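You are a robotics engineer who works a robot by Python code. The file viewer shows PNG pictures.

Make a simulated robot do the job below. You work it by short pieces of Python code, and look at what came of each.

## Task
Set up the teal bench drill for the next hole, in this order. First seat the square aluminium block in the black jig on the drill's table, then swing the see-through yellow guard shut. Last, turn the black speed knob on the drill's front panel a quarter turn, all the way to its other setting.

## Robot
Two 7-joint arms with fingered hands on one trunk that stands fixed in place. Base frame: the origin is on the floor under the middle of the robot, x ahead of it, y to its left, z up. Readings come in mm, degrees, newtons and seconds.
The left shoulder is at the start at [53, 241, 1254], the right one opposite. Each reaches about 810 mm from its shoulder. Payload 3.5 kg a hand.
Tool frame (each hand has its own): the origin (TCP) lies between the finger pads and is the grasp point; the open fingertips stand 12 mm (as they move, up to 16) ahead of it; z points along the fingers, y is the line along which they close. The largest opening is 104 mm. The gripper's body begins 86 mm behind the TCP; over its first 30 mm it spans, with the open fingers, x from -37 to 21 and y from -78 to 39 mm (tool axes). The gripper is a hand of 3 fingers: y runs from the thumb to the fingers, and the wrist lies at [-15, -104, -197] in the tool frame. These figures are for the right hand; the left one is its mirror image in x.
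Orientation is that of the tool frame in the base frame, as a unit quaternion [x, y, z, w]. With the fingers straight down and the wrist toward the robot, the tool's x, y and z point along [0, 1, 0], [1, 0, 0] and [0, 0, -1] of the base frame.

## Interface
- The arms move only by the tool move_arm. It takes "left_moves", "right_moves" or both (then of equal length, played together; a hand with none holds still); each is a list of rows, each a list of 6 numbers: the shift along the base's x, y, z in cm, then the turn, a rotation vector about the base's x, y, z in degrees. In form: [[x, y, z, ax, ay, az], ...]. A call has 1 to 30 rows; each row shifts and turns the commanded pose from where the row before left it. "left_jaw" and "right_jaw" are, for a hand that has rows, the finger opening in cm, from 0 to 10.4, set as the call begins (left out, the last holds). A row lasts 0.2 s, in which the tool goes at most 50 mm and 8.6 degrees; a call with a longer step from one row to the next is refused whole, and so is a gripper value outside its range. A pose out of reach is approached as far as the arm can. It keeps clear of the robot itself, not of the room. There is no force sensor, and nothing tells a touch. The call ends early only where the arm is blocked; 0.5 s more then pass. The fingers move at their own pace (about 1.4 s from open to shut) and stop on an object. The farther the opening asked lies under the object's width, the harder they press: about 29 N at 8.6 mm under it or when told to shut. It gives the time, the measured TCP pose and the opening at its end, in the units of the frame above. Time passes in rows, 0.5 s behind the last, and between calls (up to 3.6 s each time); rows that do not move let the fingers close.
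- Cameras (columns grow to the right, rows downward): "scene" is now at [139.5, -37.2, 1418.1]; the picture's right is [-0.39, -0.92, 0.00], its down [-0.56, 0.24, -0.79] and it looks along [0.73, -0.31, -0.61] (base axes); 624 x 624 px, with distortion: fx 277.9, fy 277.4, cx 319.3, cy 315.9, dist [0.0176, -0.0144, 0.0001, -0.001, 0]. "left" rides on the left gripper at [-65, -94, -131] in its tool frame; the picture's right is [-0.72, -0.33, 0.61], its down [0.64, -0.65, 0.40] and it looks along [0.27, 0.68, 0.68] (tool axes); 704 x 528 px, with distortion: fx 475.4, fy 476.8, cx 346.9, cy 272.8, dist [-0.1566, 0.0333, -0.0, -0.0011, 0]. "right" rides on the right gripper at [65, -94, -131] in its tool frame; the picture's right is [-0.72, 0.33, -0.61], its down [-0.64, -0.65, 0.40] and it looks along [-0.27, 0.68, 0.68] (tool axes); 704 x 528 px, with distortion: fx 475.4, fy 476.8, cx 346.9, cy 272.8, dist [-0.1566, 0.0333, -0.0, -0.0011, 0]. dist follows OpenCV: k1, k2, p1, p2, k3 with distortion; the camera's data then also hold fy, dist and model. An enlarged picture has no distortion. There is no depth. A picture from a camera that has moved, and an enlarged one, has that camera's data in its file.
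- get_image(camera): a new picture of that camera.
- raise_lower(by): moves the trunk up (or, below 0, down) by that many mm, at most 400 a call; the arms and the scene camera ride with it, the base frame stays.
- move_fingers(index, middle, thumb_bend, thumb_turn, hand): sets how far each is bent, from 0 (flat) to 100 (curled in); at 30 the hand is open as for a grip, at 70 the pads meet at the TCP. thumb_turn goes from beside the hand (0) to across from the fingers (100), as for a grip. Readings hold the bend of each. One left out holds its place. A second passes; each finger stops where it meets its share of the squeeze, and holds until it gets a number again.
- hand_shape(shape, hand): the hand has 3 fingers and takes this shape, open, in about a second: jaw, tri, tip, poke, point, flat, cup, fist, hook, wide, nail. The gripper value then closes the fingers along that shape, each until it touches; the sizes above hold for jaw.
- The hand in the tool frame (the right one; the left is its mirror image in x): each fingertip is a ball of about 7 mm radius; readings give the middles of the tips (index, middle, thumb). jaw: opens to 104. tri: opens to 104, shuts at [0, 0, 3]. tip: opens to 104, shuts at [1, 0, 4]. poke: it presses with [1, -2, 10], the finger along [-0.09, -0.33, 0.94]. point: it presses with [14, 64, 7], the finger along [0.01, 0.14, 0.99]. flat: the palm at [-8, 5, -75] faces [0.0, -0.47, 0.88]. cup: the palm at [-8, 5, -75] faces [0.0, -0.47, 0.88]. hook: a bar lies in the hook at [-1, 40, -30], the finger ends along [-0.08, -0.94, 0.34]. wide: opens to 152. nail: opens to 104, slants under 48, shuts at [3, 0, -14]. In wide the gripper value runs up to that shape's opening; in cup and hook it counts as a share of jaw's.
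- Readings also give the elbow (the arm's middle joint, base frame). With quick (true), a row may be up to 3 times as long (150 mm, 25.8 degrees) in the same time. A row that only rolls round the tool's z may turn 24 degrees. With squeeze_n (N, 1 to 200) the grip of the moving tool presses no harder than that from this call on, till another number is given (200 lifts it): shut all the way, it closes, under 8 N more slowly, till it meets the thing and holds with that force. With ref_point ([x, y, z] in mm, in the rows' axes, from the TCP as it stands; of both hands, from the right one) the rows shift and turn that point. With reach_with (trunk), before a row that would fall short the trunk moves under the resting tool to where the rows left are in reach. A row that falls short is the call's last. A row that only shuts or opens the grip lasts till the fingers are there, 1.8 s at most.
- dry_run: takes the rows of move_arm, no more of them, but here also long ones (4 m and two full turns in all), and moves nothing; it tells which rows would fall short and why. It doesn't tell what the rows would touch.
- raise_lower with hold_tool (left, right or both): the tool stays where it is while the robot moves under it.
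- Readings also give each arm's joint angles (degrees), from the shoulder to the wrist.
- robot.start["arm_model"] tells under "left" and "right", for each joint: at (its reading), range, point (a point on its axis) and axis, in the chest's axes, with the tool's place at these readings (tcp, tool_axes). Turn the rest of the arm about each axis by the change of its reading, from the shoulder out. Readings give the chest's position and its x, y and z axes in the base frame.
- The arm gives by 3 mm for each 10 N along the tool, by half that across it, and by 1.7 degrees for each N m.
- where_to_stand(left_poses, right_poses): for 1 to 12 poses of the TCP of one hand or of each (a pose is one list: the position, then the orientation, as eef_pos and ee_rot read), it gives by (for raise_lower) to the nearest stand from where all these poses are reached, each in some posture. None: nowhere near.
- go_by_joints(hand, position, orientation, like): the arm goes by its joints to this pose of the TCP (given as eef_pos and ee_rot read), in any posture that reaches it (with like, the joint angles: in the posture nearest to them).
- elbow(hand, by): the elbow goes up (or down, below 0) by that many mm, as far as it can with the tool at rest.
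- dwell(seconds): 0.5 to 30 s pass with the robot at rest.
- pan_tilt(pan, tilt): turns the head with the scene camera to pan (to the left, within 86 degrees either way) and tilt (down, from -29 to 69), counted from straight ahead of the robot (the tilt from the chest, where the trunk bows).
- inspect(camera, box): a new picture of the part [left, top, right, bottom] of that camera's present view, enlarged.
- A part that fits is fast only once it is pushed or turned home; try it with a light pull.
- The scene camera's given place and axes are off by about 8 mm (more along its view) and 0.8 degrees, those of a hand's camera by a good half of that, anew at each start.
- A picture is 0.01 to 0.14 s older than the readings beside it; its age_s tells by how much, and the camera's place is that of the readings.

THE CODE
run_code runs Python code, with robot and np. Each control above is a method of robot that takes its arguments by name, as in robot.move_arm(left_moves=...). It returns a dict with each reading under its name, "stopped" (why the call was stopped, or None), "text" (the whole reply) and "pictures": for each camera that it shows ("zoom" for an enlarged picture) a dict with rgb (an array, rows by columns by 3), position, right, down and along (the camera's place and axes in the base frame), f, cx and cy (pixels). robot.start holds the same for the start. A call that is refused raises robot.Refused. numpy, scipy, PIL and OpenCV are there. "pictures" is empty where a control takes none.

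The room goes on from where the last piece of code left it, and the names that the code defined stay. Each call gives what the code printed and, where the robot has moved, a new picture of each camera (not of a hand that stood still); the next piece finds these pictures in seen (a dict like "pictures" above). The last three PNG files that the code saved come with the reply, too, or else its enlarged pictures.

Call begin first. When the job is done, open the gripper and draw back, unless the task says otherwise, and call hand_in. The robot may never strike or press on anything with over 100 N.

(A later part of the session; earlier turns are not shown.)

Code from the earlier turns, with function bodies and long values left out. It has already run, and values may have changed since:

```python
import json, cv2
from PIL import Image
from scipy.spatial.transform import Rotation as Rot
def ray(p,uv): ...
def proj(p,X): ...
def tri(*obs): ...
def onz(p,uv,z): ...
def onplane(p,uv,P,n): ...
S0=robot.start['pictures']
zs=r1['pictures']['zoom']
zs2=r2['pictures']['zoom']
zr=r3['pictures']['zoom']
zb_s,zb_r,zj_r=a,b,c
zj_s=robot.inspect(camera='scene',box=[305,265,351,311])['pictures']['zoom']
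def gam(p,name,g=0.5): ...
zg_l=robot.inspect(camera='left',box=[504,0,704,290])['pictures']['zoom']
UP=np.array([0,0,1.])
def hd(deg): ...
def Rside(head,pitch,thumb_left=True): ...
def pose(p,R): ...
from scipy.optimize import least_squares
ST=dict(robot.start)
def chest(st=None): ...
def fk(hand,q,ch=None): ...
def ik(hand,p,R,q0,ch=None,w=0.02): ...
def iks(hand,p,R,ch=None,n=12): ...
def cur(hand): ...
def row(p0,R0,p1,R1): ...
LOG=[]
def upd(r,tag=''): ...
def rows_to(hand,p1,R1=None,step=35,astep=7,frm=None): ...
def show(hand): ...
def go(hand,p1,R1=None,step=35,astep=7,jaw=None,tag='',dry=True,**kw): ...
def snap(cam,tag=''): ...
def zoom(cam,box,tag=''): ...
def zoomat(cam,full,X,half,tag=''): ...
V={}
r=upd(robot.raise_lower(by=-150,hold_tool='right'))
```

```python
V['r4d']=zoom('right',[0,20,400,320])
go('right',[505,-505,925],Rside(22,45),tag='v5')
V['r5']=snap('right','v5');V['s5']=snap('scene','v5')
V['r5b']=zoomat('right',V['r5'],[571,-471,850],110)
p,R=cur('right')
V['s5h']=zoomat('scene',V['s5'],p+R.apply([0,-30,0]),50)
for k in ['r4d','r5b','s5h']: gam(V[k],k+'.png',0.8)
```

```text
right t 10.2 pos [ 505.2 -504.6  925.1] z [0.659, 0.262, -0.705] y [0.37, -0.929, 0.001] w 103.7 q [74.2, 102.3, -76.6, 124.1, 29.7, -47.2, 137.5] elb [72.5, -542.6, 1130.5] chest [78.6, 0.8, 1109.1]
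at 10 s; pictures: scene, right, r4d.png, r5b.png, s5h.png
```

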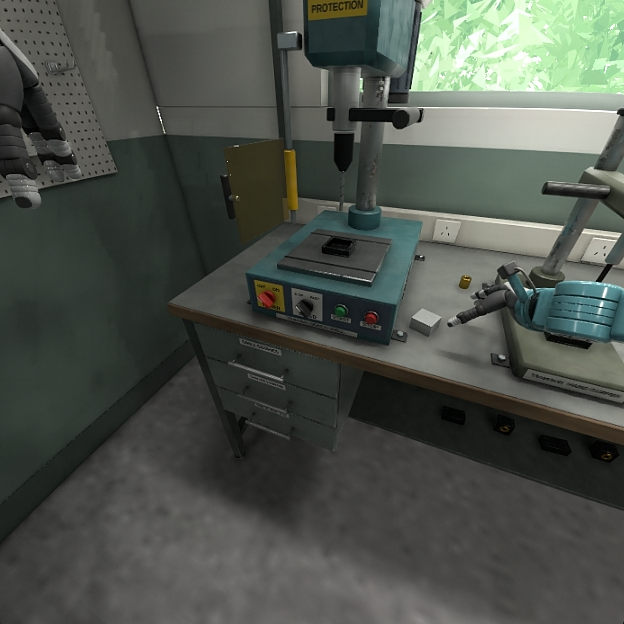

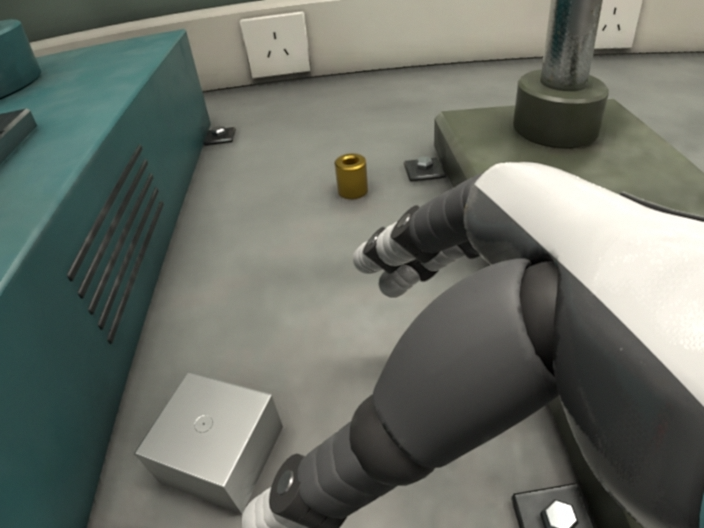

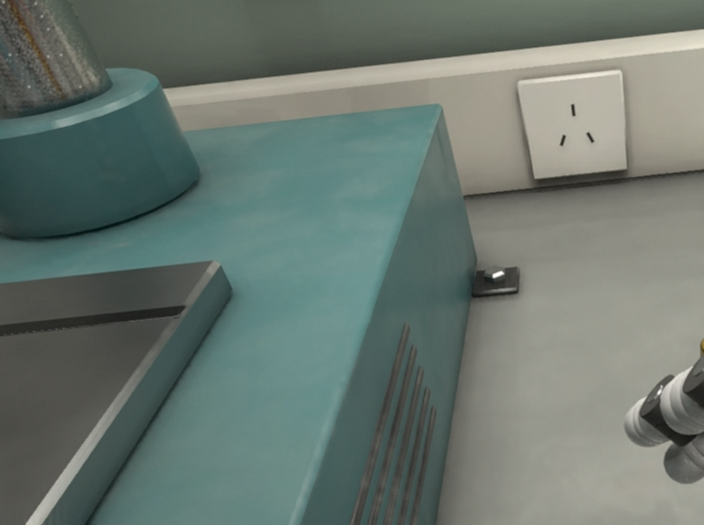

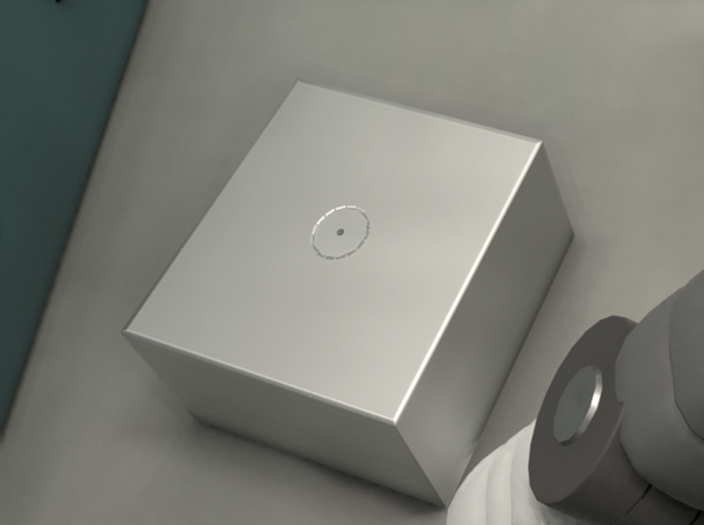

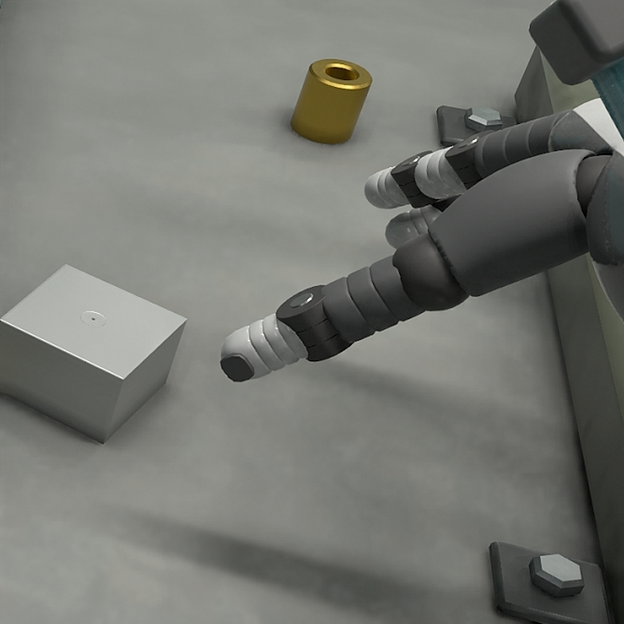

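```python
V.update(zs=zs,zs2=zs2,zr=zr,zb_s=zb_s,zb_r=zb_r,zj_s=zj_s,zj_r=zj_r,zg_l=zg_l,s0=S0['scene'],r0=S0['right'],l0=S0['left'])
CAM={k:('scene' if k[0]=='s' or k in('zs','zs2','zb_s','zj_s') else 'left' if k[0]=='l' or k=='zg_l' else 'right') for k in V}
OBS={
'zb_s':dict(bA=(303,172),bB=(473,266),bC=(366,368),bD=(193,267),bc=(333,266),bCb=(345,456),bolt=(80,421)),
'zb_r':dict(bD=(296,113),bA=(518,166),bB=(482,407),bC=(248,361),bc=(388,259),bCb=(187,391),bolt=(35,91)),
'r1b':dict(bA=(342,115),bB=(597,181),bC=(494,434),bD=(218,366),bc=(415,269),bCb=(490,483)),
's3b':dict(bA=(285,152),bB=(487,243),bC=(380,345),bD=(174,245),bc=(330,244),bCb=(347,451),bolt=(55,409)),
'r5b':dict(bA=(299,81),bB=(542,141),bC=(395,423),bD=(124,332),bc=(340,232),bCb=(446,505)),
'zs':dict(tFL=(175,356),tFR=(414,415),tBR=(481,276),tBL=(280,239),FL=(94,378),FR=(475,484),BR=(570,209),BL=(307,168),gT=(50,135),gB=(88,335),hT=(48,183),hinge=(218,252),bit=(339,220),green=(334,487),red=(410,506)),
'zr':dict(tFL=(282,56),tFR=(327,277),tBR=(545,270),FL=(221,4),FR=(281,360),hinge=(384,32)),
's3d':dict(tFL=(110,219),tFR=(390,273),tBR=(453,146),tBL=(229,115),FL=(17,246),FR=(463,342),BR=(542,93),BL=(252,59),sock=(614,112),hinge=(160,97),bit=(301,63),gB=(6,163),green=(296,362),red=(387,383)),
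'r2d':dict(tFL=(54,377),tFR=(374,464),tBR=(532,185),tBL=(288,154),BR=(670,69),BL=(363,47),bit=(264,148),hinge=(83,218)),
'r4d':dict(tBR=(217,261),BR=(440,105),sock=(573,110)),
'zg_l':dict(tFL=(555,338),FL=(454,407),gT=(441,244),gB=(509,413),hT=(418,283),hinge=(578,185)),
'l3':dict(FL=(564,143),tFL=(627,88),gB=(589,118)),
'r1':dict(BR=(92,102),sock=(156,93),bush=(211,247),bolt=(95,495)),
'r2':dict(sock=(486,141),green=(153,484),red=(224,509)),
'r5':dict(sock=(275,36),bush=(350,159),BR=(185,30)),
's5h':dict(bush=(341,72),bc=(94,318)),
}
st5=V['s5h']['st']
def tips(st,hand='right'):
    return np.array(st[hand+'_eef_pos'])+Rot.from_quat(st[hand+'_ee_rot']).apply(st[hand+'_fingertips'])
T5=tips(st5)
FIX=[('s5h',T5[0],(381,189)),('s5h',T5[1],(403,231)),('s5h',T5[2],(240,357)),('r5',T5[0],(367,258)),('r5',T5[1],(393,284))]
CAL={c:np.zeros(6) for c in('scene','right','left')}
def corr(p,cam,x=None):
    x=CAL[cam] if x is None else x
    M=np.stack([p['right'],p['down'],p['along']],1)
    U,_,Vt=np.linalg.svd(M);M=U@Vt
    M2=M@Rot.from_rotvec(np.radians(x[3:])).as_matrix()
    q=dict(p);q['position']=p['position']+M@x[:3];q['right'],q['down'],q['along']=M2.T
    return q
def C(k): return corr(V[k],CAM[k])
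def BA():
    names=sorted({n for o in OBS.values() for n in o if sum(n in oo for oo in OBS.values())>1})
    X0=np.array([tri(*[(C(k),o[n]) for k,o in OBS.items() if n in o])[0] for n in names])
    cams=['scene','right','left']
    # one small pose error per camera station
    stn={};
    for k in list(OBS)+[f[0] for f in FIX]: stn[k]=(CAM[k],)+tuple(np.round(V[k]['position'],0))
    sl=sorted(set(stn.values()))
    RAY={k:{n:(np.array([V[k]['right'],V[k]['down'],V[k]['along']])@ray(V[k],uv)[1]) for n,uv in o.items()} for k,o in OBS.items()}
    def f(x,det=False):
        cal=x[:18].reshape(3,6);e=x[18:18+6*len(sl)].reshape(-1,6);X=x[18+6*len(sl):].reshape(-1,3);res=[];D=[]
        def cc(k): return corr(V[k],CAM[k],cal[cams.index(CAM[k])]+e[sl.index(stn[k])])
        for k,o in OBS.items():
            p=cc(k);M=np.array([p['right'],p['down'],p['along']])
            for n in o:
                if n not in names: continue
                c=M@(X[names.index(n)]-p['position']);d=RAY[k][n]
                r=(c[:2]/c[2]-d[:2]/d[2])*p['f']
                sg=np.hypot(1.2,0.4*p['f']/c[2])
                res+=list(r/sg);D.append((k,n,r))
        for k,P,uv in FIX:
            p=cc(k);r=proj(p,P)[0]-uv;res+=list(r/(1.0*p['f']/np.linalg.norm(P-p['position'])));D.append((k,'fix',r))
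        res+=list((cal/np.array([[5,5,8,.6,.6,.6],[3,3,4,.35,.35,.35],[3,3,4,.35,.35,.35]])).ravel())
        res+=list((e/np.array([.4,.4,.4,.06,.06,.06])).ravel())
        return D if det else np.array(res)
    s=least_squares(f,np.r_[np.array([CAL[c] for c in cams]).ravel(),np.zeros(6*len(sl)),X0.ravel()],loss='soft_l1',x_scale='jac',max_nfev=30)
    for i,c in enumerate(cams): CAL[c]=s.x[6*i:6*i+6];print(c,np.round(CAL[c],2).tolist())
    P=dict(zip(names,s.x[18+6*len(sl):].reshape(-1,3)))
    print('cost',s.cost,len(s.fun))
    print([(k,n,np.round(r,1).tolist()) for k,n,r in f(s.x,True) if np.linalg.norm(r)>3.5])
    return P
P=BA()
for n,v in P.items(): print(n,v)
for a,b in [('bA','bB'),('bB','bC'),('bC','bD'),('bD','bA'),('tFR','tFL'),('tBR','tBL'),('tFR','tBR'),('tFL','tBL'),('FR','FL'),('FR','BR')]:
    d=P[b]-P[a];print(a,b,round(np.linalg.norm(d),1),round(np.degrees(np.arctan2(d[1],d[0])),2))
```

```text
scene [9.79, -3.26, 6.55, -0.15, 0.01, 0.24]
right [1.71, -3.24, -4.89, -0.33, -0.25, 0.53]
left [6.74, -0.93, -4.76, 0.39, -0.02, 0.18]
cost 34.07029454303898 294
[('zs', 'FR', [-4.2, -5.2]), ('s5h', 'fix', [7.6, -0.8])]
BL [1124.9 -466.6  959.3]
BR [ 892.7 -707.6  956.6]
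FL [ 779.1 -115.4  959.3]
FR [ 538.3 -351.9  959.1]
bA [ 589.2 -477.6  880.6]
bB [ 545.  -495.3  880.9]
bC [ 527.6 -451.2  880.5]
bCb [ 527.4 -451.1  850.9]
bD [ 571.9 -433.6  880.2]
bc [ 558.4 -464.3  880.9]
bit [ 771.8 -347.3 1069.9]
bolt [ 554.1 -393.1  861.5]
bush [ 658.6 -687.6  878.7]
gB [ 693.6 -108.3 1061.6]
gT [ 693.1 -107.6 1211.8]
green [ 606.3 -268.   922.6]
hT [ 718.6 -103.4 1170.1]
hinge [ 793.5 -241.  1050.9]
red [ 562.1 -314.5  921.7]
sock [ 907.9 -839.   911.3]
tBL [ 933.2 -354.9  972.4]
tBR [ 776.3 -507.9  974.5]
tFL [ 763.7 -186.2  974.7]
tFR [ 610.  -340.1  973.2]
bA bB 47.6 -158.13
bB bC 47.4 111.5
bC bD 47.7 21.71
bD bA 47.3 -68.62
tFR tFL 217.5 45.02
tBR tBL 219.2 44.29
tFR tBR 236.3 -45.25
tFL tBL 239.1 -44.86
FR FL 337.5 44.47
FR BR 502.2 -45.1
at 10 s; pictures: none, as the robot has not moved
```

```python
OBS['r2j']=dict(jBL=(320,141),jBR=(575,184),jFR=(403,397),jFL=(130,345),jfl=(346,194),jb=(452,503))
OBS['zj_r']=dict(jFL=(234,126),jFR=(290,352),jBR=(508,364),jBL=(455,154),jfl=(425,187),jb=(237,416))
OBS['zj_s']=dict(jBL=(250,190),jBR=(474,238),jFR=(394,362),jFL=(157,311),jfl=(247,238),jb=(411,449))
OBS['s2j']=dict(jb=(383,447),tBL=(87,70))
del OBS['zs']['FR']
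P=BA()
for n in P:
    if n[0] in 'jb': print(n,P[n])
for a,b in [('jFL','jFR'),('jFR','jBR'),('jBR','jBL'),('jBL','jFL')]:
    d=P[b]-P[a];print(a,b,round(np.linalg.norm(d),1),round(np.degrees(np.arctan2(d[1],d[0])),2))
JC=np.mean([P[k] for k in('jFL','jFR','jBR','jBL')],0);print(JC)
def sq(c,head,s,z=None):
    c=np.array(c,float).copy()
    if z is not None:c[2]=z
    return np.array([c+s/2*(i*hd(head)+j*hd(head+90)) for i,j in[(1,1),(1,-1),(-1,-1),(-1,1)]])
def overlay(p,polys,name,g=0.6,pts=()):
    im=np.ascontiguousarray((255*(p['rgb']/255.)**g).astype(np.uint8))
    cols=[(255,0,0),(0,255,0),(0,128,255),(255,255,0),(255,0,255)]
    for i,pl in enumerate(polys):
        cv2.polylines(im,[np.round(proj(p,pl)*16).astype(np.int32)],True,cols[i%5],1,cv2.LINE_AA,4)
    for q in pts:
        u,v=proj(p,q)[0];cv2.circle(im,(int(u),int(v)),3,(255,0,255),1,cv2.LINE_AA)
    Image.fromarray(im).save(name)
for k in('r2j','zj_r','s2j'): overlay(C(k),[sq(JC,45,52),sq(JC,45,68)],k+'.png')
```

```text
scene [10.16, -2.71, 6.45, -0.13, -0.02, 0.18]
right [1.89, -3.18, -5.13, -0.3, -0.28, 0.46]
left [6.97, -0.65, -4.69, 0.34, -0.01, 0.17]
cost 31.335537909053826 338
[('s5h', 'fix', [7.3, -1.1])]
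bA [ 589.  -477.5  880.6]
bB [ 544.8 -495.3  880.9]
bC [ 527.4 -451.2  880.5]
bCb [ 527.2 -451.1  851. ]
bD [ 571.7 -433.5  880.3]
bc [ 558.2 -464.2  881. ]
bit [ 771.4 -346.9 1069.9]
bolt [ 553.8 -393.   861.6]
bush [ 658.7 -687.4  878.8]
jBL [ 808.2 -347.4  992.4]
jBR [ 770.8 -384.3  991.8]
jFL [ 769.1 -308.6  993. ]
jFR [ 731.5 -346.1  992.9]
jb [ 723.5 -346.8  975.7]
jfl [ 809.  -347.6  979. ]
jFL jFR 53.2 -135.08
jFR jBR 54.8 -44.1
jBR jBL 52.5 44.61
jBL jFL 55.1 135.19
[ 769.9 -346.6  992.5]
at 10 s; pictures: r2j.png, zj_r.png, s2j.png
```

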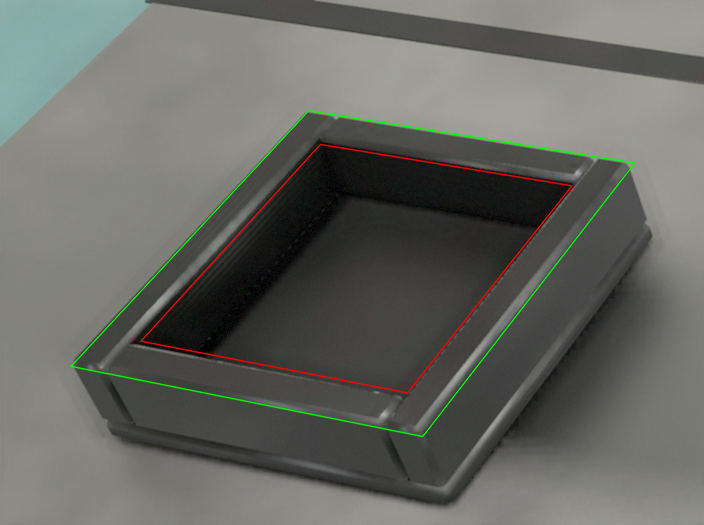

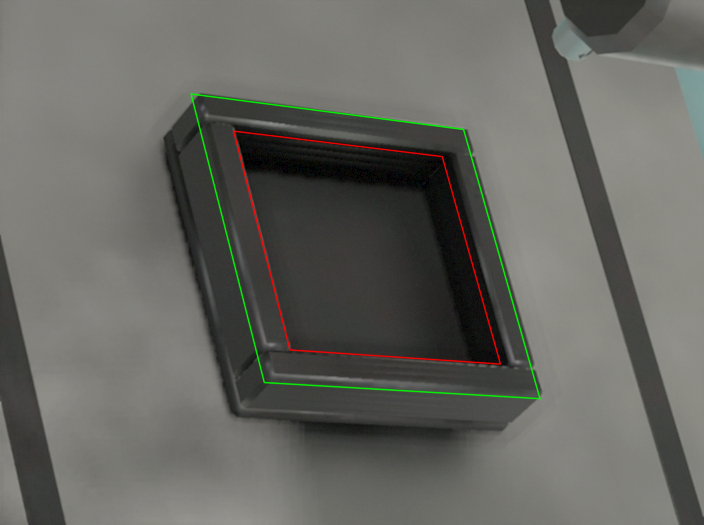

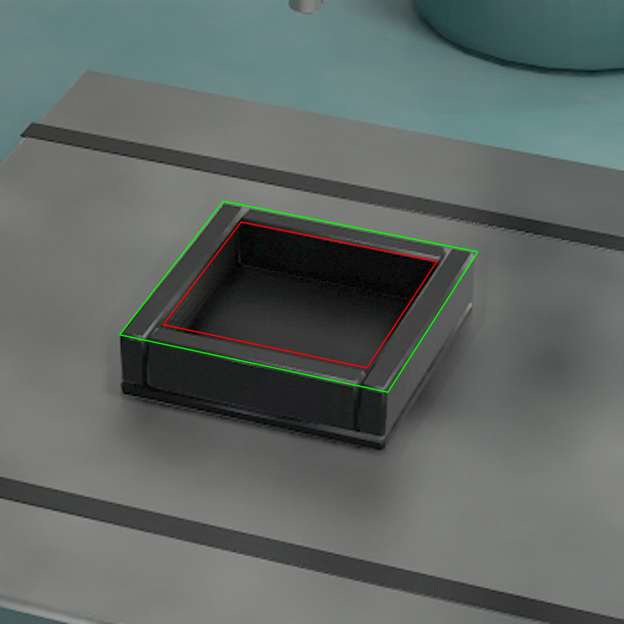

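```python
print('lever front',tri((C('zs'),(457,90)),(C('zr'),(486,94)),(C('s3'),(402,119))))
print('lever back',tri((C('zs'),(520,20)),(C('zr'),(690,125))))
V['s5w']=zoom('scene',[430,220,624,400])
r=upd(robot.hand_shape(shape='tip',hand='right'));print(ST['right_fingertips'],ST['right_bend'],ST['right_width'])
r=upd(robot.move_arm(right_moves=[[0]*6]*3,right_jaw=4.8));print(ST['right_fingertips'],ST['right_bend'],ST['right_width'])
V['s6']=snap('scene');p,R=cur('right')
V['s6h']=zoomat('scene',C('s6'),p+R.apply([0,0,-20]),45)
for k in ['s5w','s6h']: gam(V[k],k+'.png',0.8)
```

```text
lever front (array([ 575.4, -329.2, 1246.8]), array([1.2, 0.9, 1. ]))
lever back (array([ 685.2, -442.6, 1250.6]), array([4.7, 4.7]))
[[0.0, 57.7, 2.4], [-9.6, -3.6, -43.0], [-0.7, -58.1, 2.1]] [31.0, 90.0, 30.0, 97.0] 98.0
[[0.1, 30.4, 3.9], [-9.2, -3.4, -46.5], [-0.1, -31.8, 3.5]] [51.0, 93.0, 51.0, 100.0] 48.9
Traceback (most recent call last):
  File "code14", line 8, in <module>
    V['s6h']=zoomat('scene',C('s6'),p+R.apply([0,0,-20]),45)
                            ~^^^^^^
  File "code12", line 35, in C
    def C(k): return corr(V[k],CAM[k])
                               ~~~^^^
KeyError: 's6'
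at 13 s; pictures: scene, right, 054_zoom.png
```

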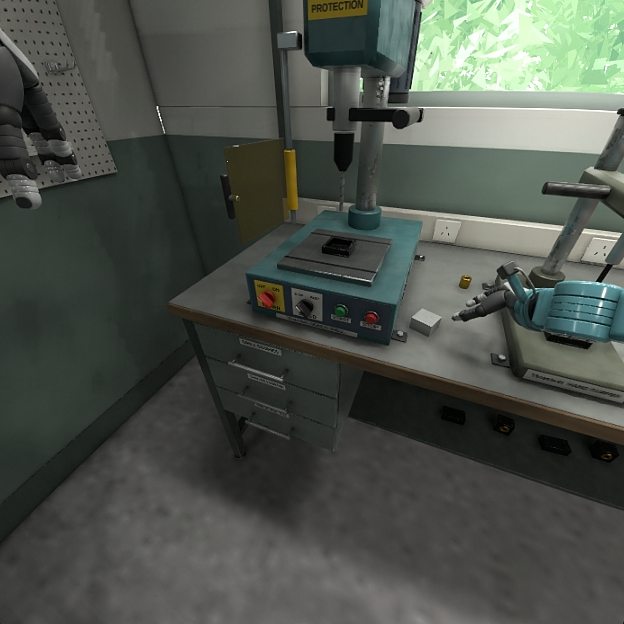

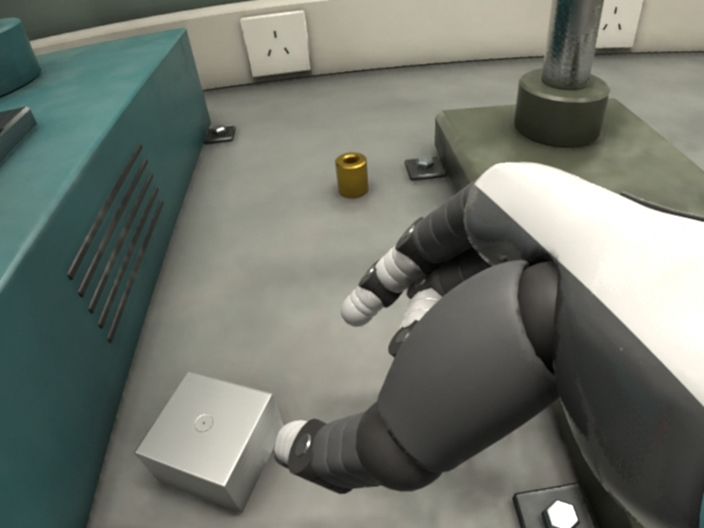

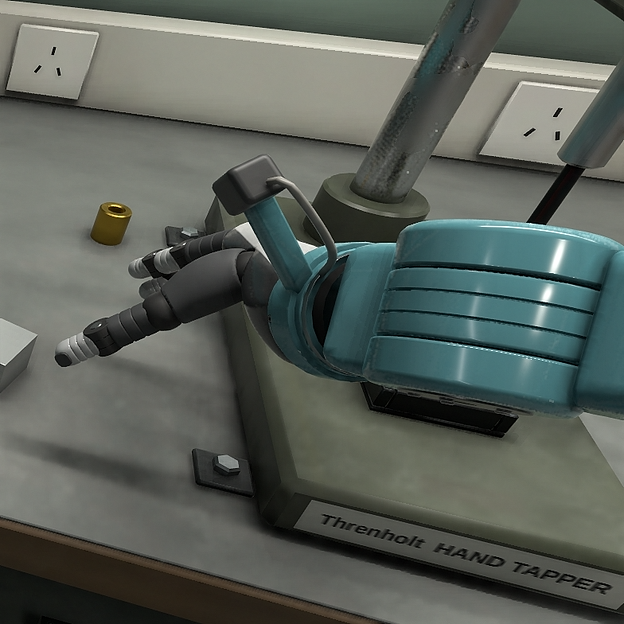

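```python
def camof(k):
    if k not in CAM: CAM[k]={'s':'scene','r':'right','l':'left'}[k[0]]
    return CAM[k]
def C(k): return corr(V[k],camof(k))
p,R=cur('right')
V['s6h']=zoomat('scene',C('s6'),p+R.apply([0,0,-20]),35)
V['r6']=snap('right')
V['r6h']=zoom('right',[250,230,590,500])
T=tips(ST)
blk=[sq(p+R.apply([0,0,3.7]),22,48,z=p[2]+4),sq(p+R.apply([0,0,3.7]),22,48,z=p[2]-26)]
overlay(C('s6h'),blk,'a.png',0.7,T);overlay(C('r6h'),blk,'b.png',0.7,T)
```

```text
at 13 s; pictures: a.png, b.png
```

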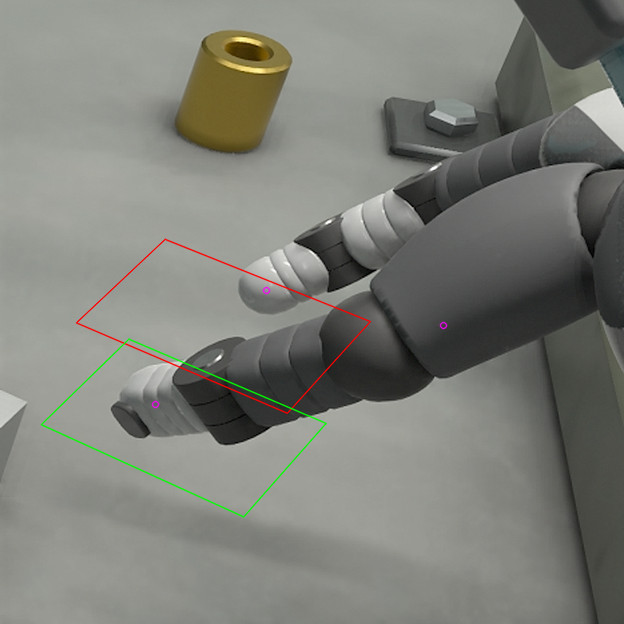

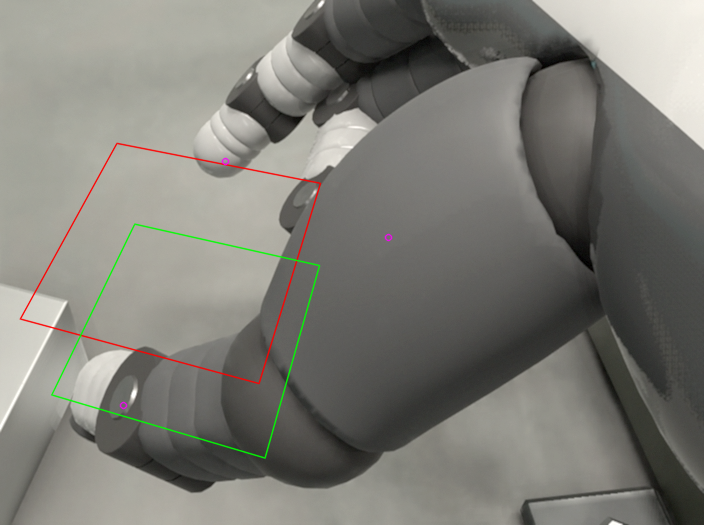

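```python
upd(robot.hand_shape(shape='jaw',hand='right'))
BC=np.mean([P[k] for k in('bA','bB','bC','bD')],0);BH=21.6
print(BC)
Rg=Rside(BH,45)
G=BC-2*hd(BH)-6*UP
go('right',G+[0,0,50],Rg,jaw=7.6,step=20)
go('right',G+[0,0,28],Rg,step=10)
V['r7']=snap('right');V['s7']=snap('scene')
V['r7b']=zoomat('right',C('r7'),BC,150);V['s7b']=zoomat('scene',C('s7'),BC+[0,0,5],42)
T=tips(ST);print(T)
blk=[sq(BC,BH,47.6),sq(BC-30*UP,BH,47.6)]
overlay(C('s7b'),blk,'a.png',0.8,T);overlay(C('r7b'),blk,'b.png',0.8,T)
```

```text
[ 558.2 -464.3  880.6]
right t 15.2 pos [ 556.4 -464.8  925.8] z [0.658, 0.26, -0.707] y [0.369, -0.929, 0.002] w 73.8 q [75.2, 89.4, -72.6, 120.5, 30.1, -57.7, 136.3] elb [128.6, -540.4, 1098.5] chest [78.8, 0.7, 1109.1]
right t 16.2 pos [ 558.  -464.7  902.5] z [0.658, 0.26, -0.707] y [0.369, -0.929, 0.002] w 75.7 q [72.5, 88.5, -74.4, 119.4, 25.4, -55.8, 140.1] elb [133.6, -540.1, 1091.6] chest [78.9, 0.7, 1109.1]
[[ 580.9 -503.5  904. ]
 [ 570.  -508.1  891.3]
 [ 542.  -421.4  900.3]]
at 16 s; pictures: scene, right, a.png, b.png
```

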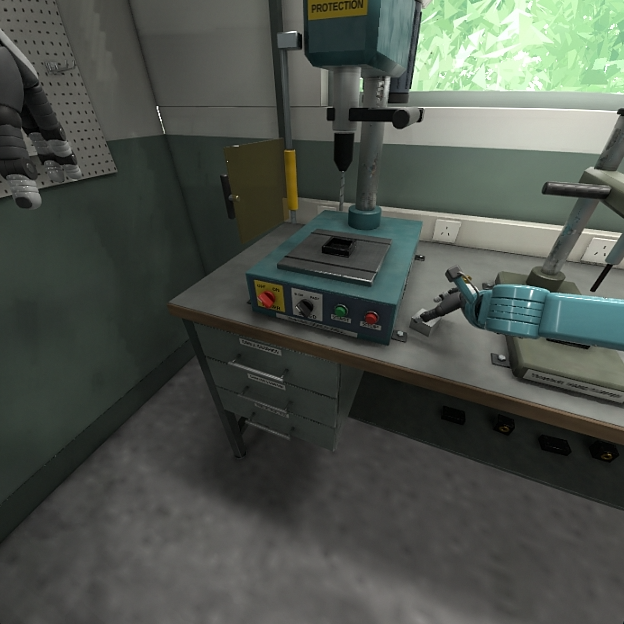

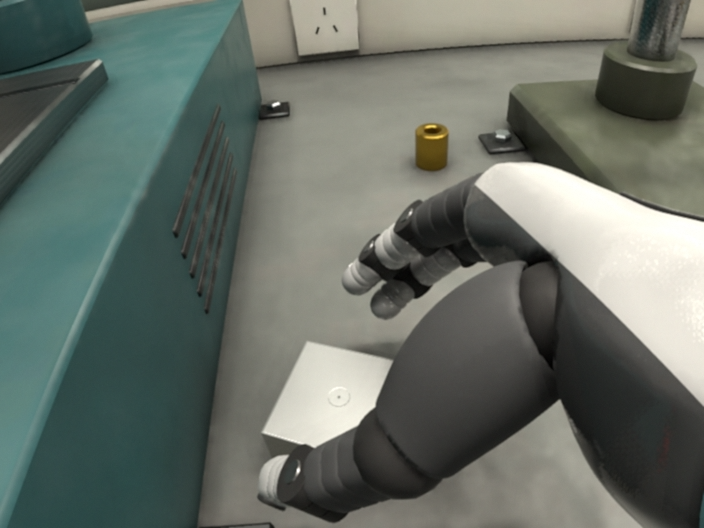

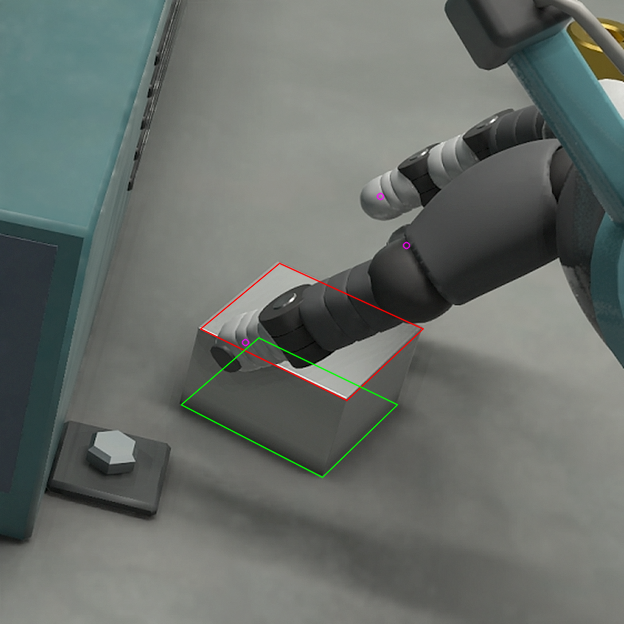

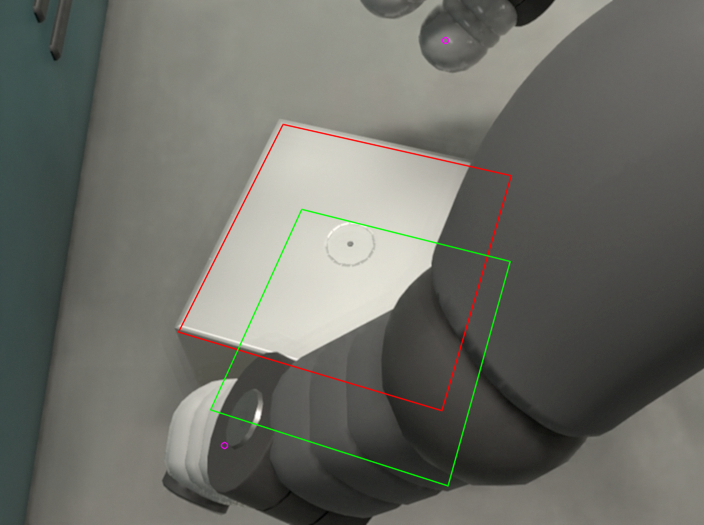

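```python
go('right',G+[0.5,0,0.3],Rg,step=7)
r=upd(robot.move_arm(right_moves=[[0]*6]*5,right_jaw=3.6,squeeze_n=18));show('right');print(ST['right_fingertips'],ST['right_bend'])
V['r8']=snap('right');V['s8']=snap('scene')
V['r8b']=zoomat('right',C('r8'),BC,130);V['s8b']=zoomat('scene',C('s8'),BC+[0,0,0],36)
T=tips(ST);print(T)
overlay(C('s8b'),blk,'a.png',0.8,T);overlay(C('r8b'),blk,'b.png',0.8,T)
```

```text
right t 17.4 pos [ 556.6 -464.4  874.4] z [0.663, 0.26, -0.702] y [0.362, -0.932, -0.004] w 75.7 q [69.4, 87.1, -76.3, 117.9, 20.1, -54.2, 145.3] elb [136.8, -542.0, 1086.8] chest [78.9, 0.7, 1109.1]
right t 19.3 pos [ 556.6 -464.7  874.8] z [0.663, 0.26, -0.702] y [0.362, -0.932, -0.004] w 42.5 q [69.4, 87.1, -76.3, 117.9, 20.1, -54.2, 145.3] elb [136.8, -542.0, 1086.8] chest [78.9, 0.7, 1109.1]
[[6.2, 28.2, 4.3], [-12.1, 28.7, 3.3], [0.1, -30.0, 3.3]] [54.0, 54.0, 54.0, 100.0]
[[ 573.7 -488.3  876.1]
 [ 561.2 -493.6  863.7]
 [ 548.  -435.8  872.7]]
at 19 s; pictures: scene, right, a.png, b.png
```

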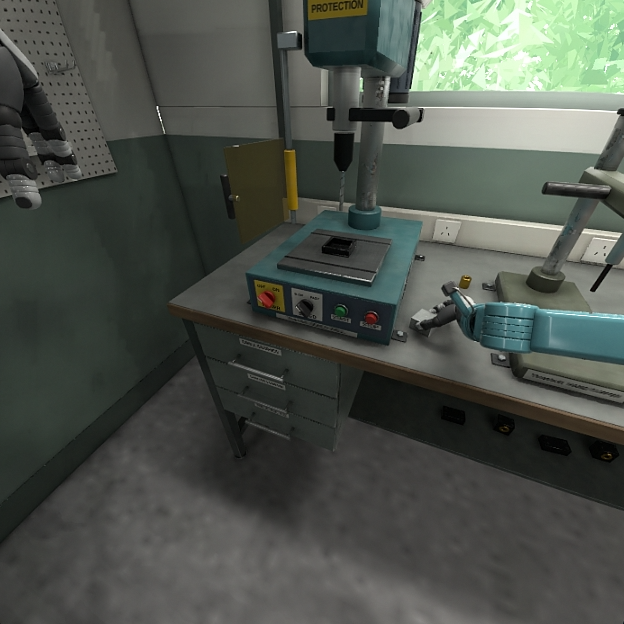

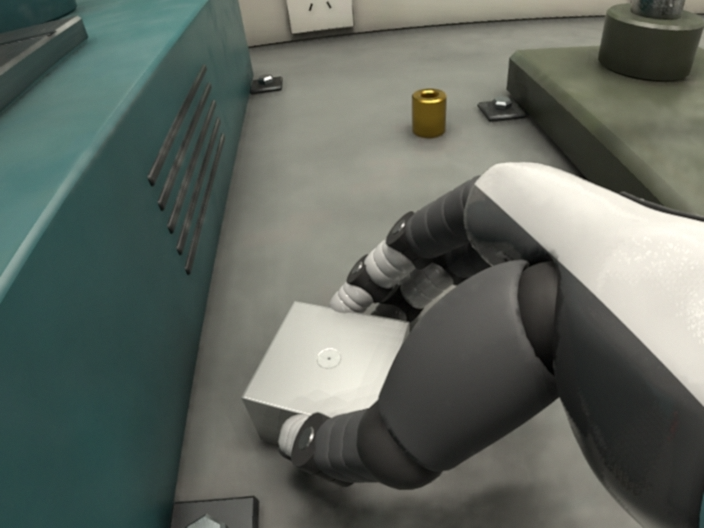

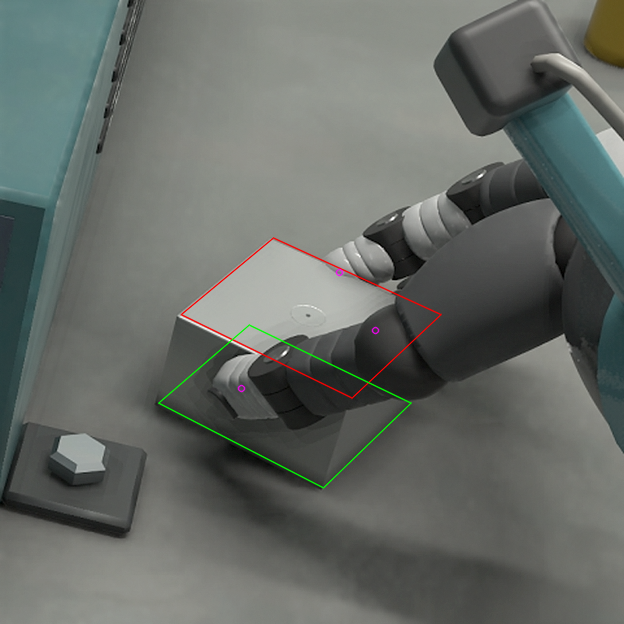

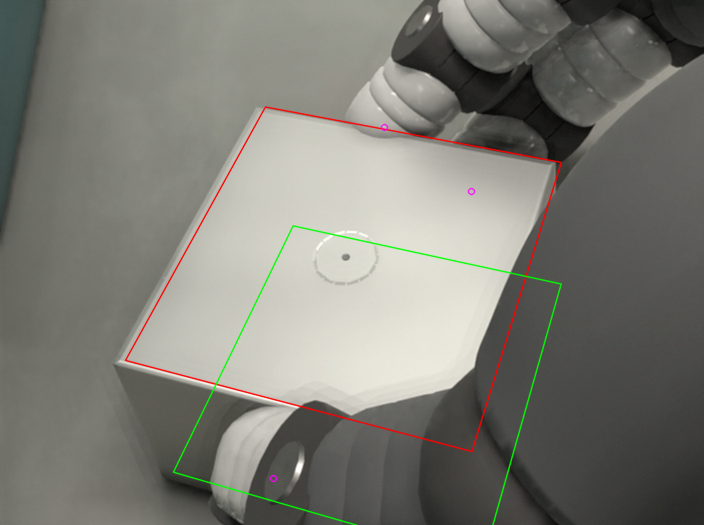

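```python
pG,RG=cur('right')
go('right',pG+[0,0,30],RG,step=6)
V['r9']=snap('right')
Rj=Rot.from_euler('z',45-BH,degrees=True)*RG
go('right',[565,-470,1022],Rj,step=18,astep=4)
V['r10']=snap('right');V['s10']=snap('scene')
V['r10b']=zoom('right',V['r8b'] and [200,270,460,465])
p,R=cur('right')
def held(p,R): return p+(R*RG.inv()).apply(BC-pG)
bc=held(p,R);print(bc,ST['right_fingertips'])
V['s10b']=zoomat('scene',C('s10'),bc-10*UP,40)
def blkpolys(p,R,d=np.zeros(3)):
    return [p+(R*RG.inv()).apply(s+d-pG) for s in (sq(BC,BH,47.8),sq(BC-30*UP,BH,47.8))]
overlay(C('s10b'),blkpolys(p,R),'a.png',0.8);overlay(C('r10b'),blkpolys(p,R),'b.png',0.8)
```

```text
right t 20.6 pos [ 556.9 -465.9  904.1] z [0.661, 0.261, -0.704] y [0.364, -0.932, -0.004] w 42.1 q [71.8, 88.7, -73.3, 119.6, 26.0, -56.1, 140.4] elb [130.5, -541.0, 1092.8] chest [79.0, 0.6, 1109.1]
right t 23.2 pos [ 564.5 -469.2 1021.6] z [0.5, 0.51, -0.7] y [0.708, -0.706, -0.008] w 42.0 q [79.3, 93.5, -59.2, 107.0, 75.1, -43.8, 82.2] elb [111.1, -541.2, 1116.9] chest [79.0, 0.6, 1109.1]
[ 565.8 -468.2 1027.4] [[6.4, 27.8, 4.0], [-12.1, 28.7, 3.3], [0.1, -30.0, 3.3]]
at 23 s; pictures: scene, right, a.png, b.png
```

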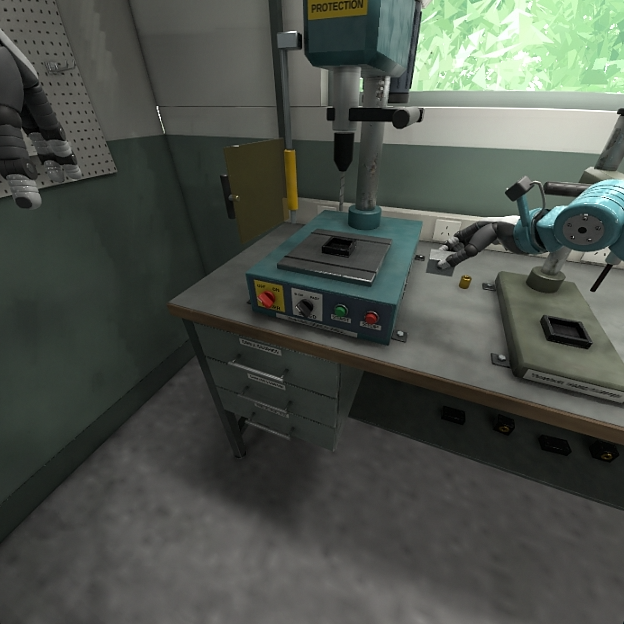

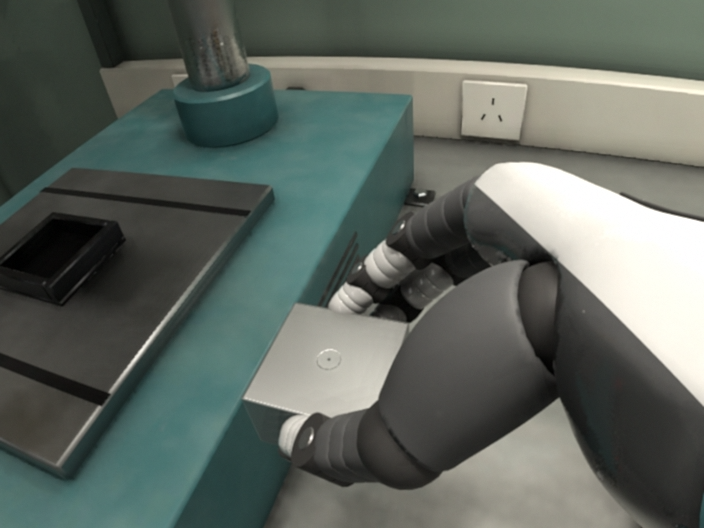

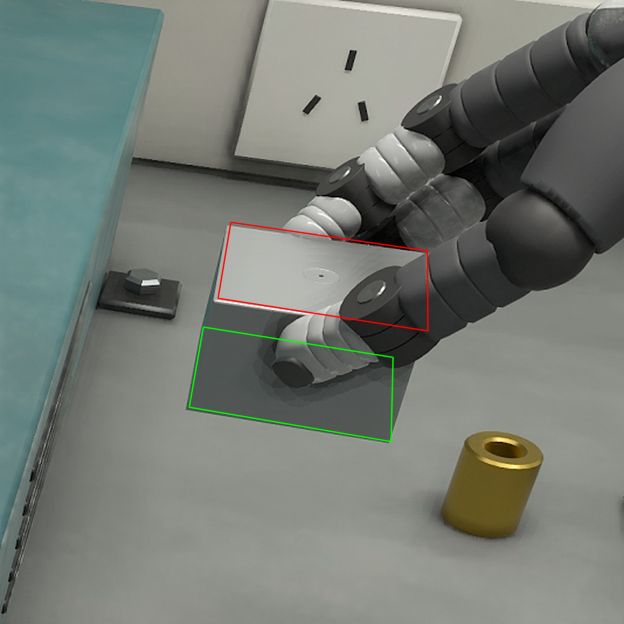

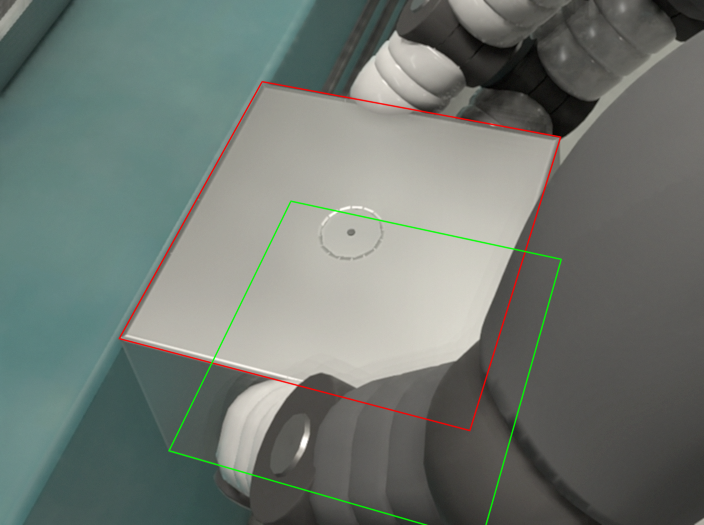

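```python
def tcp_for(bc,R): return np.array(bc)-(R*RG.inv()).apply(BC-pG)
T0=tcp_for([JC[0],JC[1],1030],Rj);print(T0)
go('right',T0-150*hd(45)-3*UP,Rj,step=20)
go('right',T0-70*hd(45)-3*UP,Rj,step=16)
V['r11']=snap('right');V['s11']=snap('scene')
V['s11w']=zoom('scene',[310,70,560,290])
V['r11j']=zoomat('right',C('r11'),JC,110)
p,R=cur('right')
jig=[sq(JC,45,53),sq(JC,45,68)]
overlay(C('r11j'),jig,'b.png',0.6)
w=fk('right',ST['right_joint angles'])[2][5];print('wrist',w)
overlay(C('s11w'),[np.array([[575,-329,1234],[685,-440,1237]])],'a.png',0.8,[w,w+50*UP,w+70*UP])
```

```text
[ 768.6 -347.6 1024.2]
right t 24.6 pos [ 661.6 -454.7 1020. ] z [0.506, 0.494, -0.707] y [0.697, -0.717, -0.003] w 41.5 q [86.9, 72.6, -62.3, 87.8, 67.4, -49.6, 79.8] elb [209.0, -520.3, 1090.8] chest [77.9, 0.4, 1112.6]
right t 26.8 pos [ 718.3 -398.5 1024.4] z [0.503, 0.505, -0.701] y [0.704, -0.71, -0.007] w 41.5 q [92.1, 59.4, -65.3, 79.7, 60.9, -52.2, 84.2] elb [272.7, -489.4, 1087.2] chest [77.1, -0.1, 1111.6]
wrist [ 537.9 -429.9 1152.8]
at 27 s; pictures: scene, right, b.png, a.png
```

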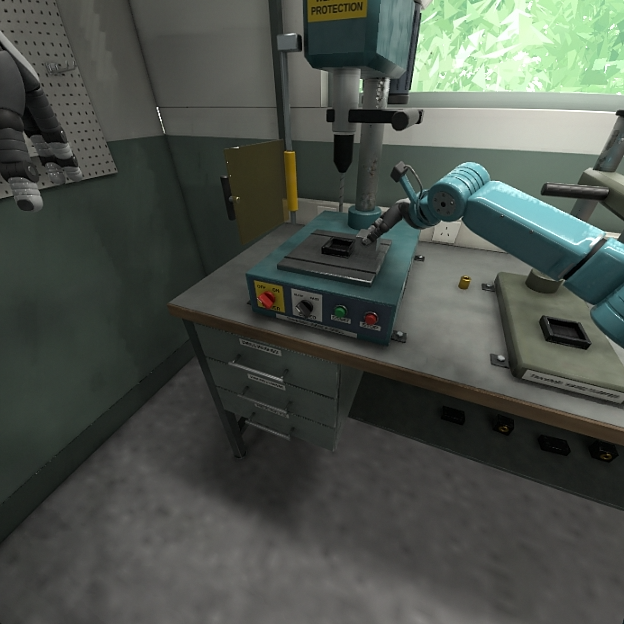

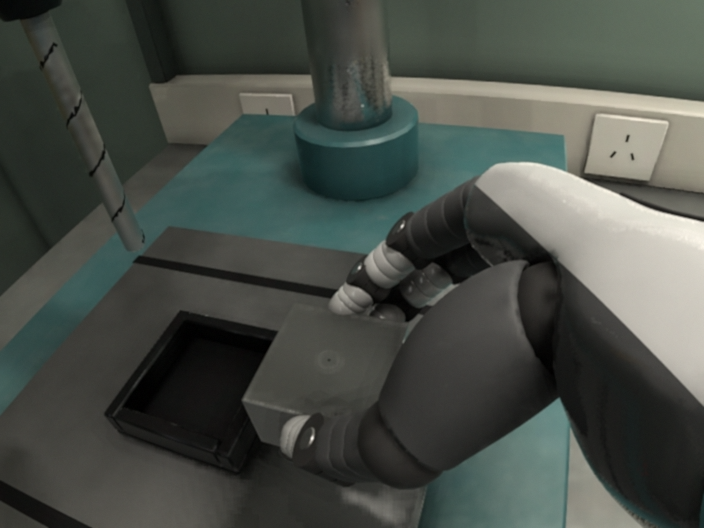

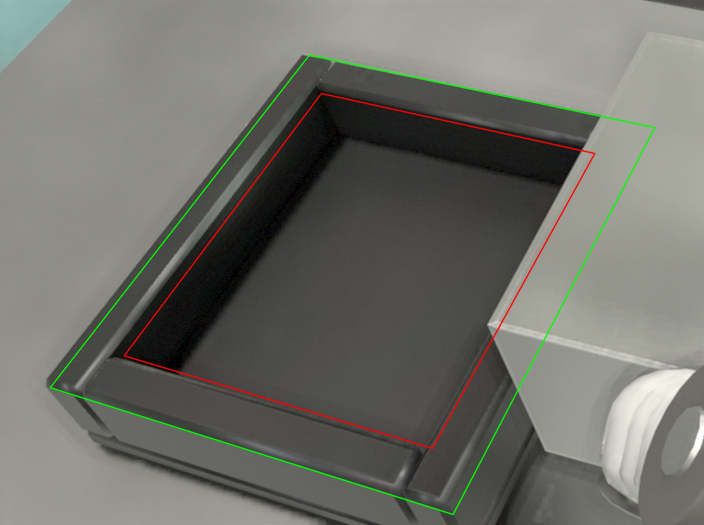

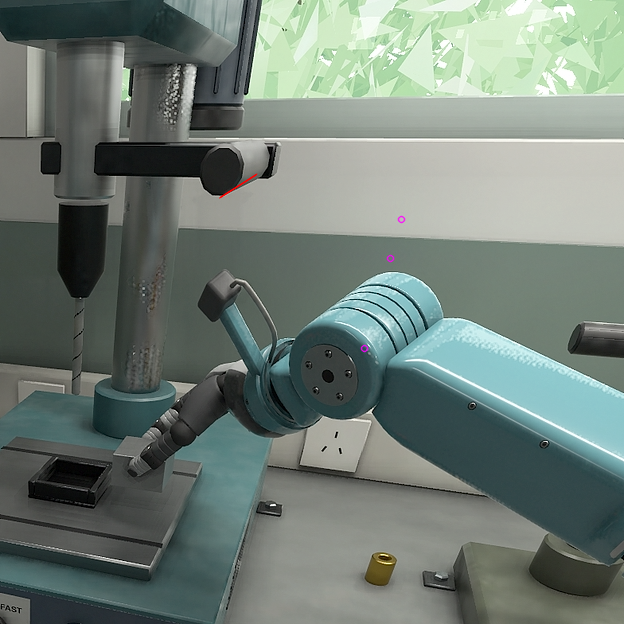

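```python
go('right',T0+[0.3,0,-0.5],Rj,step=12)
def look(n):
    V['r%d'%n]=snap('right');V['s%d'%n]=snap('scene')
    V['r%dj'%n]=zoomat('right',C('r%d'%n),JC+8*UP,140);V['s%dj'%n]=zoomat('scene',C('s%d'%n),JC+10*UP,32)
    p,R=cur('right');b=blkpolys(p,R)
    print('block centre',held(p,R),'vs jig',JC,'bottom z',b[1][:,2],'rot err',np.degrees((R*Rj.inv()).as_rotvec()))
    foot=b[1].copy();foot[:,2]=JC[2]
    overlay(C('r%dj'%n),jig+[b[0],foot],'b.png',0.6);overlay(C('s%dj'%n),jig+[b[0],foot],'a.png',0.6)
look(12)
```

```text
right t 28.4 pos [ 769.4 -346.2 1022.9] z [0.502, 0.503, -0.704] y [0.704, -0.711, -0.006] w 41.1 q [94.4, 46.4, -65.8, 68.3, 56.0, -53.0, 85.2] elb [323.8, -440.0, 1087.8] chest [77.2, -0.1, 1111.6]
block centre [ 770.8 -345.2 1028.7] vs jig [ 769.9 -346.6  992.5] bottom z [998.7 998.6 998.7 998.8] rot err [-0.   0.2  0.1]
at 28 s; pictures: scene, right, b.png, a.png
```

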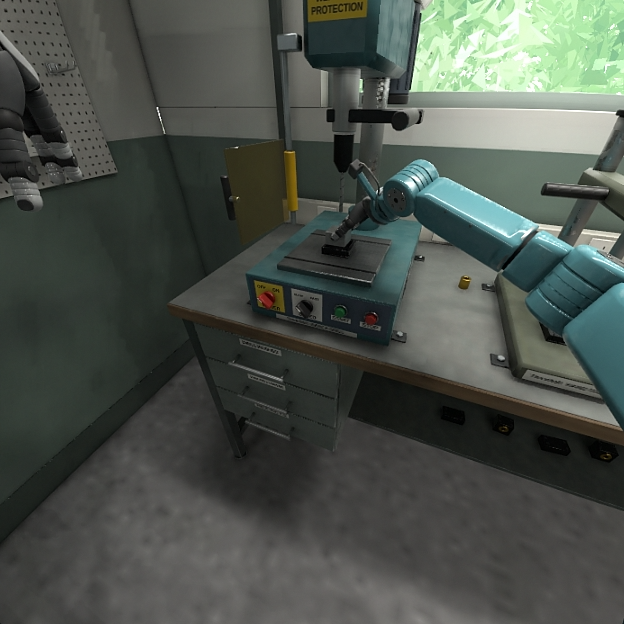

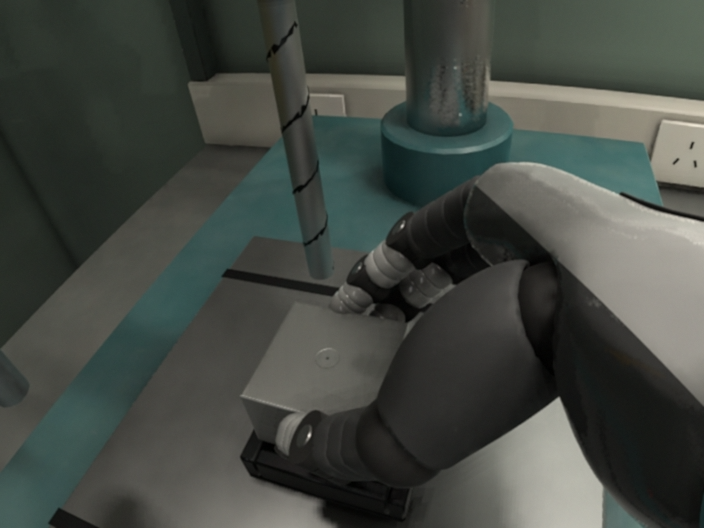

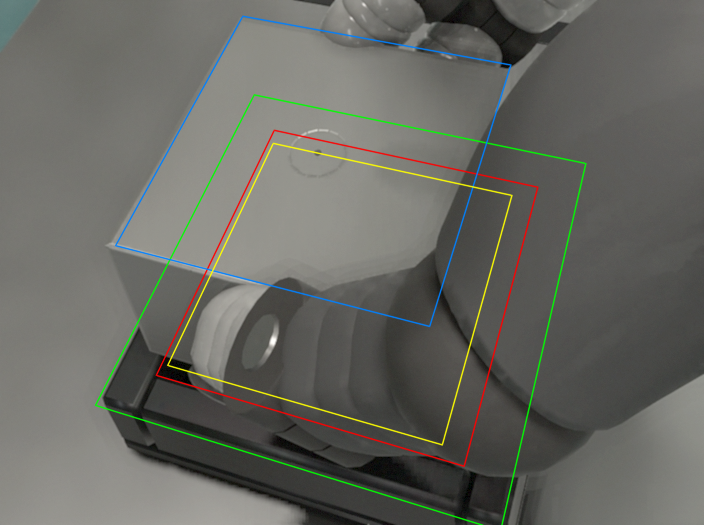

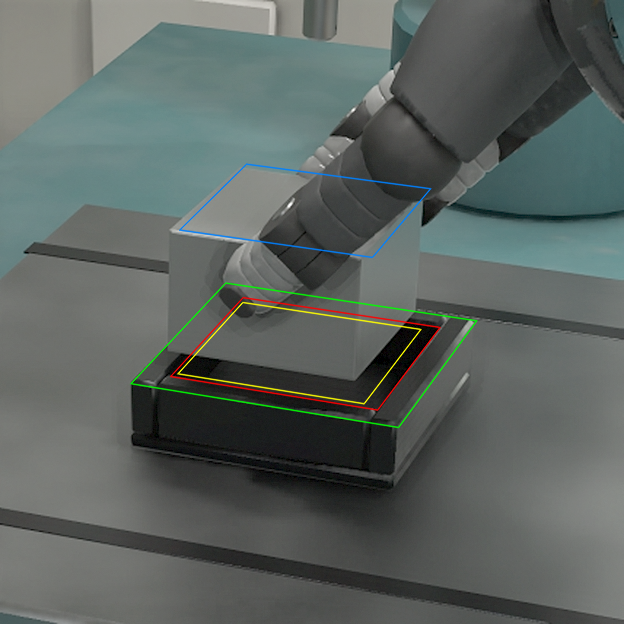

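```python
A_=hd(-45);L_=hd(45)
def fitblk(obs,jobs,c0):
    # obs: {view:{(ia,il,top):uv}} ; jobs {view:[(X,uv)]}
    off={k:np.mean([np.array(uv)-proj(C(k),X)[0] for X,uv in jobs[k]],0) for k in obs}
    def corner(x,k): return x[:3]+Rot.from_rotvec(np.radians(x[3:6])).apply(x[6]/2*(k[0]*A_+k[1]*L_)+(0 if k[2] else -30)*UP)
    def f(x): return np.r_[np.concatenate([proj(C(v),corner(x,k))[0]+off[v]-uv for v,o in obs.items() for k,uv in o.items()]),x[6]-48]
    s=least_squares(f,np.r_[c0,0,0,0,48]);x=s.x
    bot=corner(x,(0,0,0))
    print('offs',off,'res',s.fun)
    print('top c',x[:3],'rot about a,l,z',np.round([x[3:6]@A_,x[3:6]@L_,x[5]],2),'size',x[6],'bottom centre a,l,z',np.round([(bot-JC)@A_,(bot-JC)@L_,bot[2]],1))
    return x
def jp(ia,il,s=67,z=0): return JC+s/2*(ia*A_+il*L_)+z*UP
x=fitblk({'s12j':{(-1,1,1):(170,232),(-1,-1,1):(358,262),(-1,1,0):(168,349),(-1,-1,0):(355,380),(1,-1,0):(417,311)},
'r12j':{(-1,1,1):(108,245),(0,0,1):(318,153),(-1,1,0):(150,351),(1,-1,1):(508,66)}},
{'s12j':[(jp(-1,1),(131,381)),(jp(-1,-1),(396,427)),(jp(1,-1),(474,321))],'r12j':[(jp(-1,1),(101,403))]},held(*cur('right')))
```

```text
offs {'s12j': array([-0.9, -0.1]), 'r12j': array([1.9, 0.2])} res [-0.1 -0.5  5.  -2.4  0.7  2.8  1.4  1.9  0.3 -0.8 -2.4 -0.2 -1.6 -0.3  0.7 -3.2 -1.4  3.6  0.3]
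top c [ 771.7 -344.  1027.7] rot about a,l,z [-0.3  0.7 -0.9] size 48.26779021147922 bottom centre a,l,z [ -0.9   2.9 997.8]
at 28 s; pictures: none, as the robot has not moved
```

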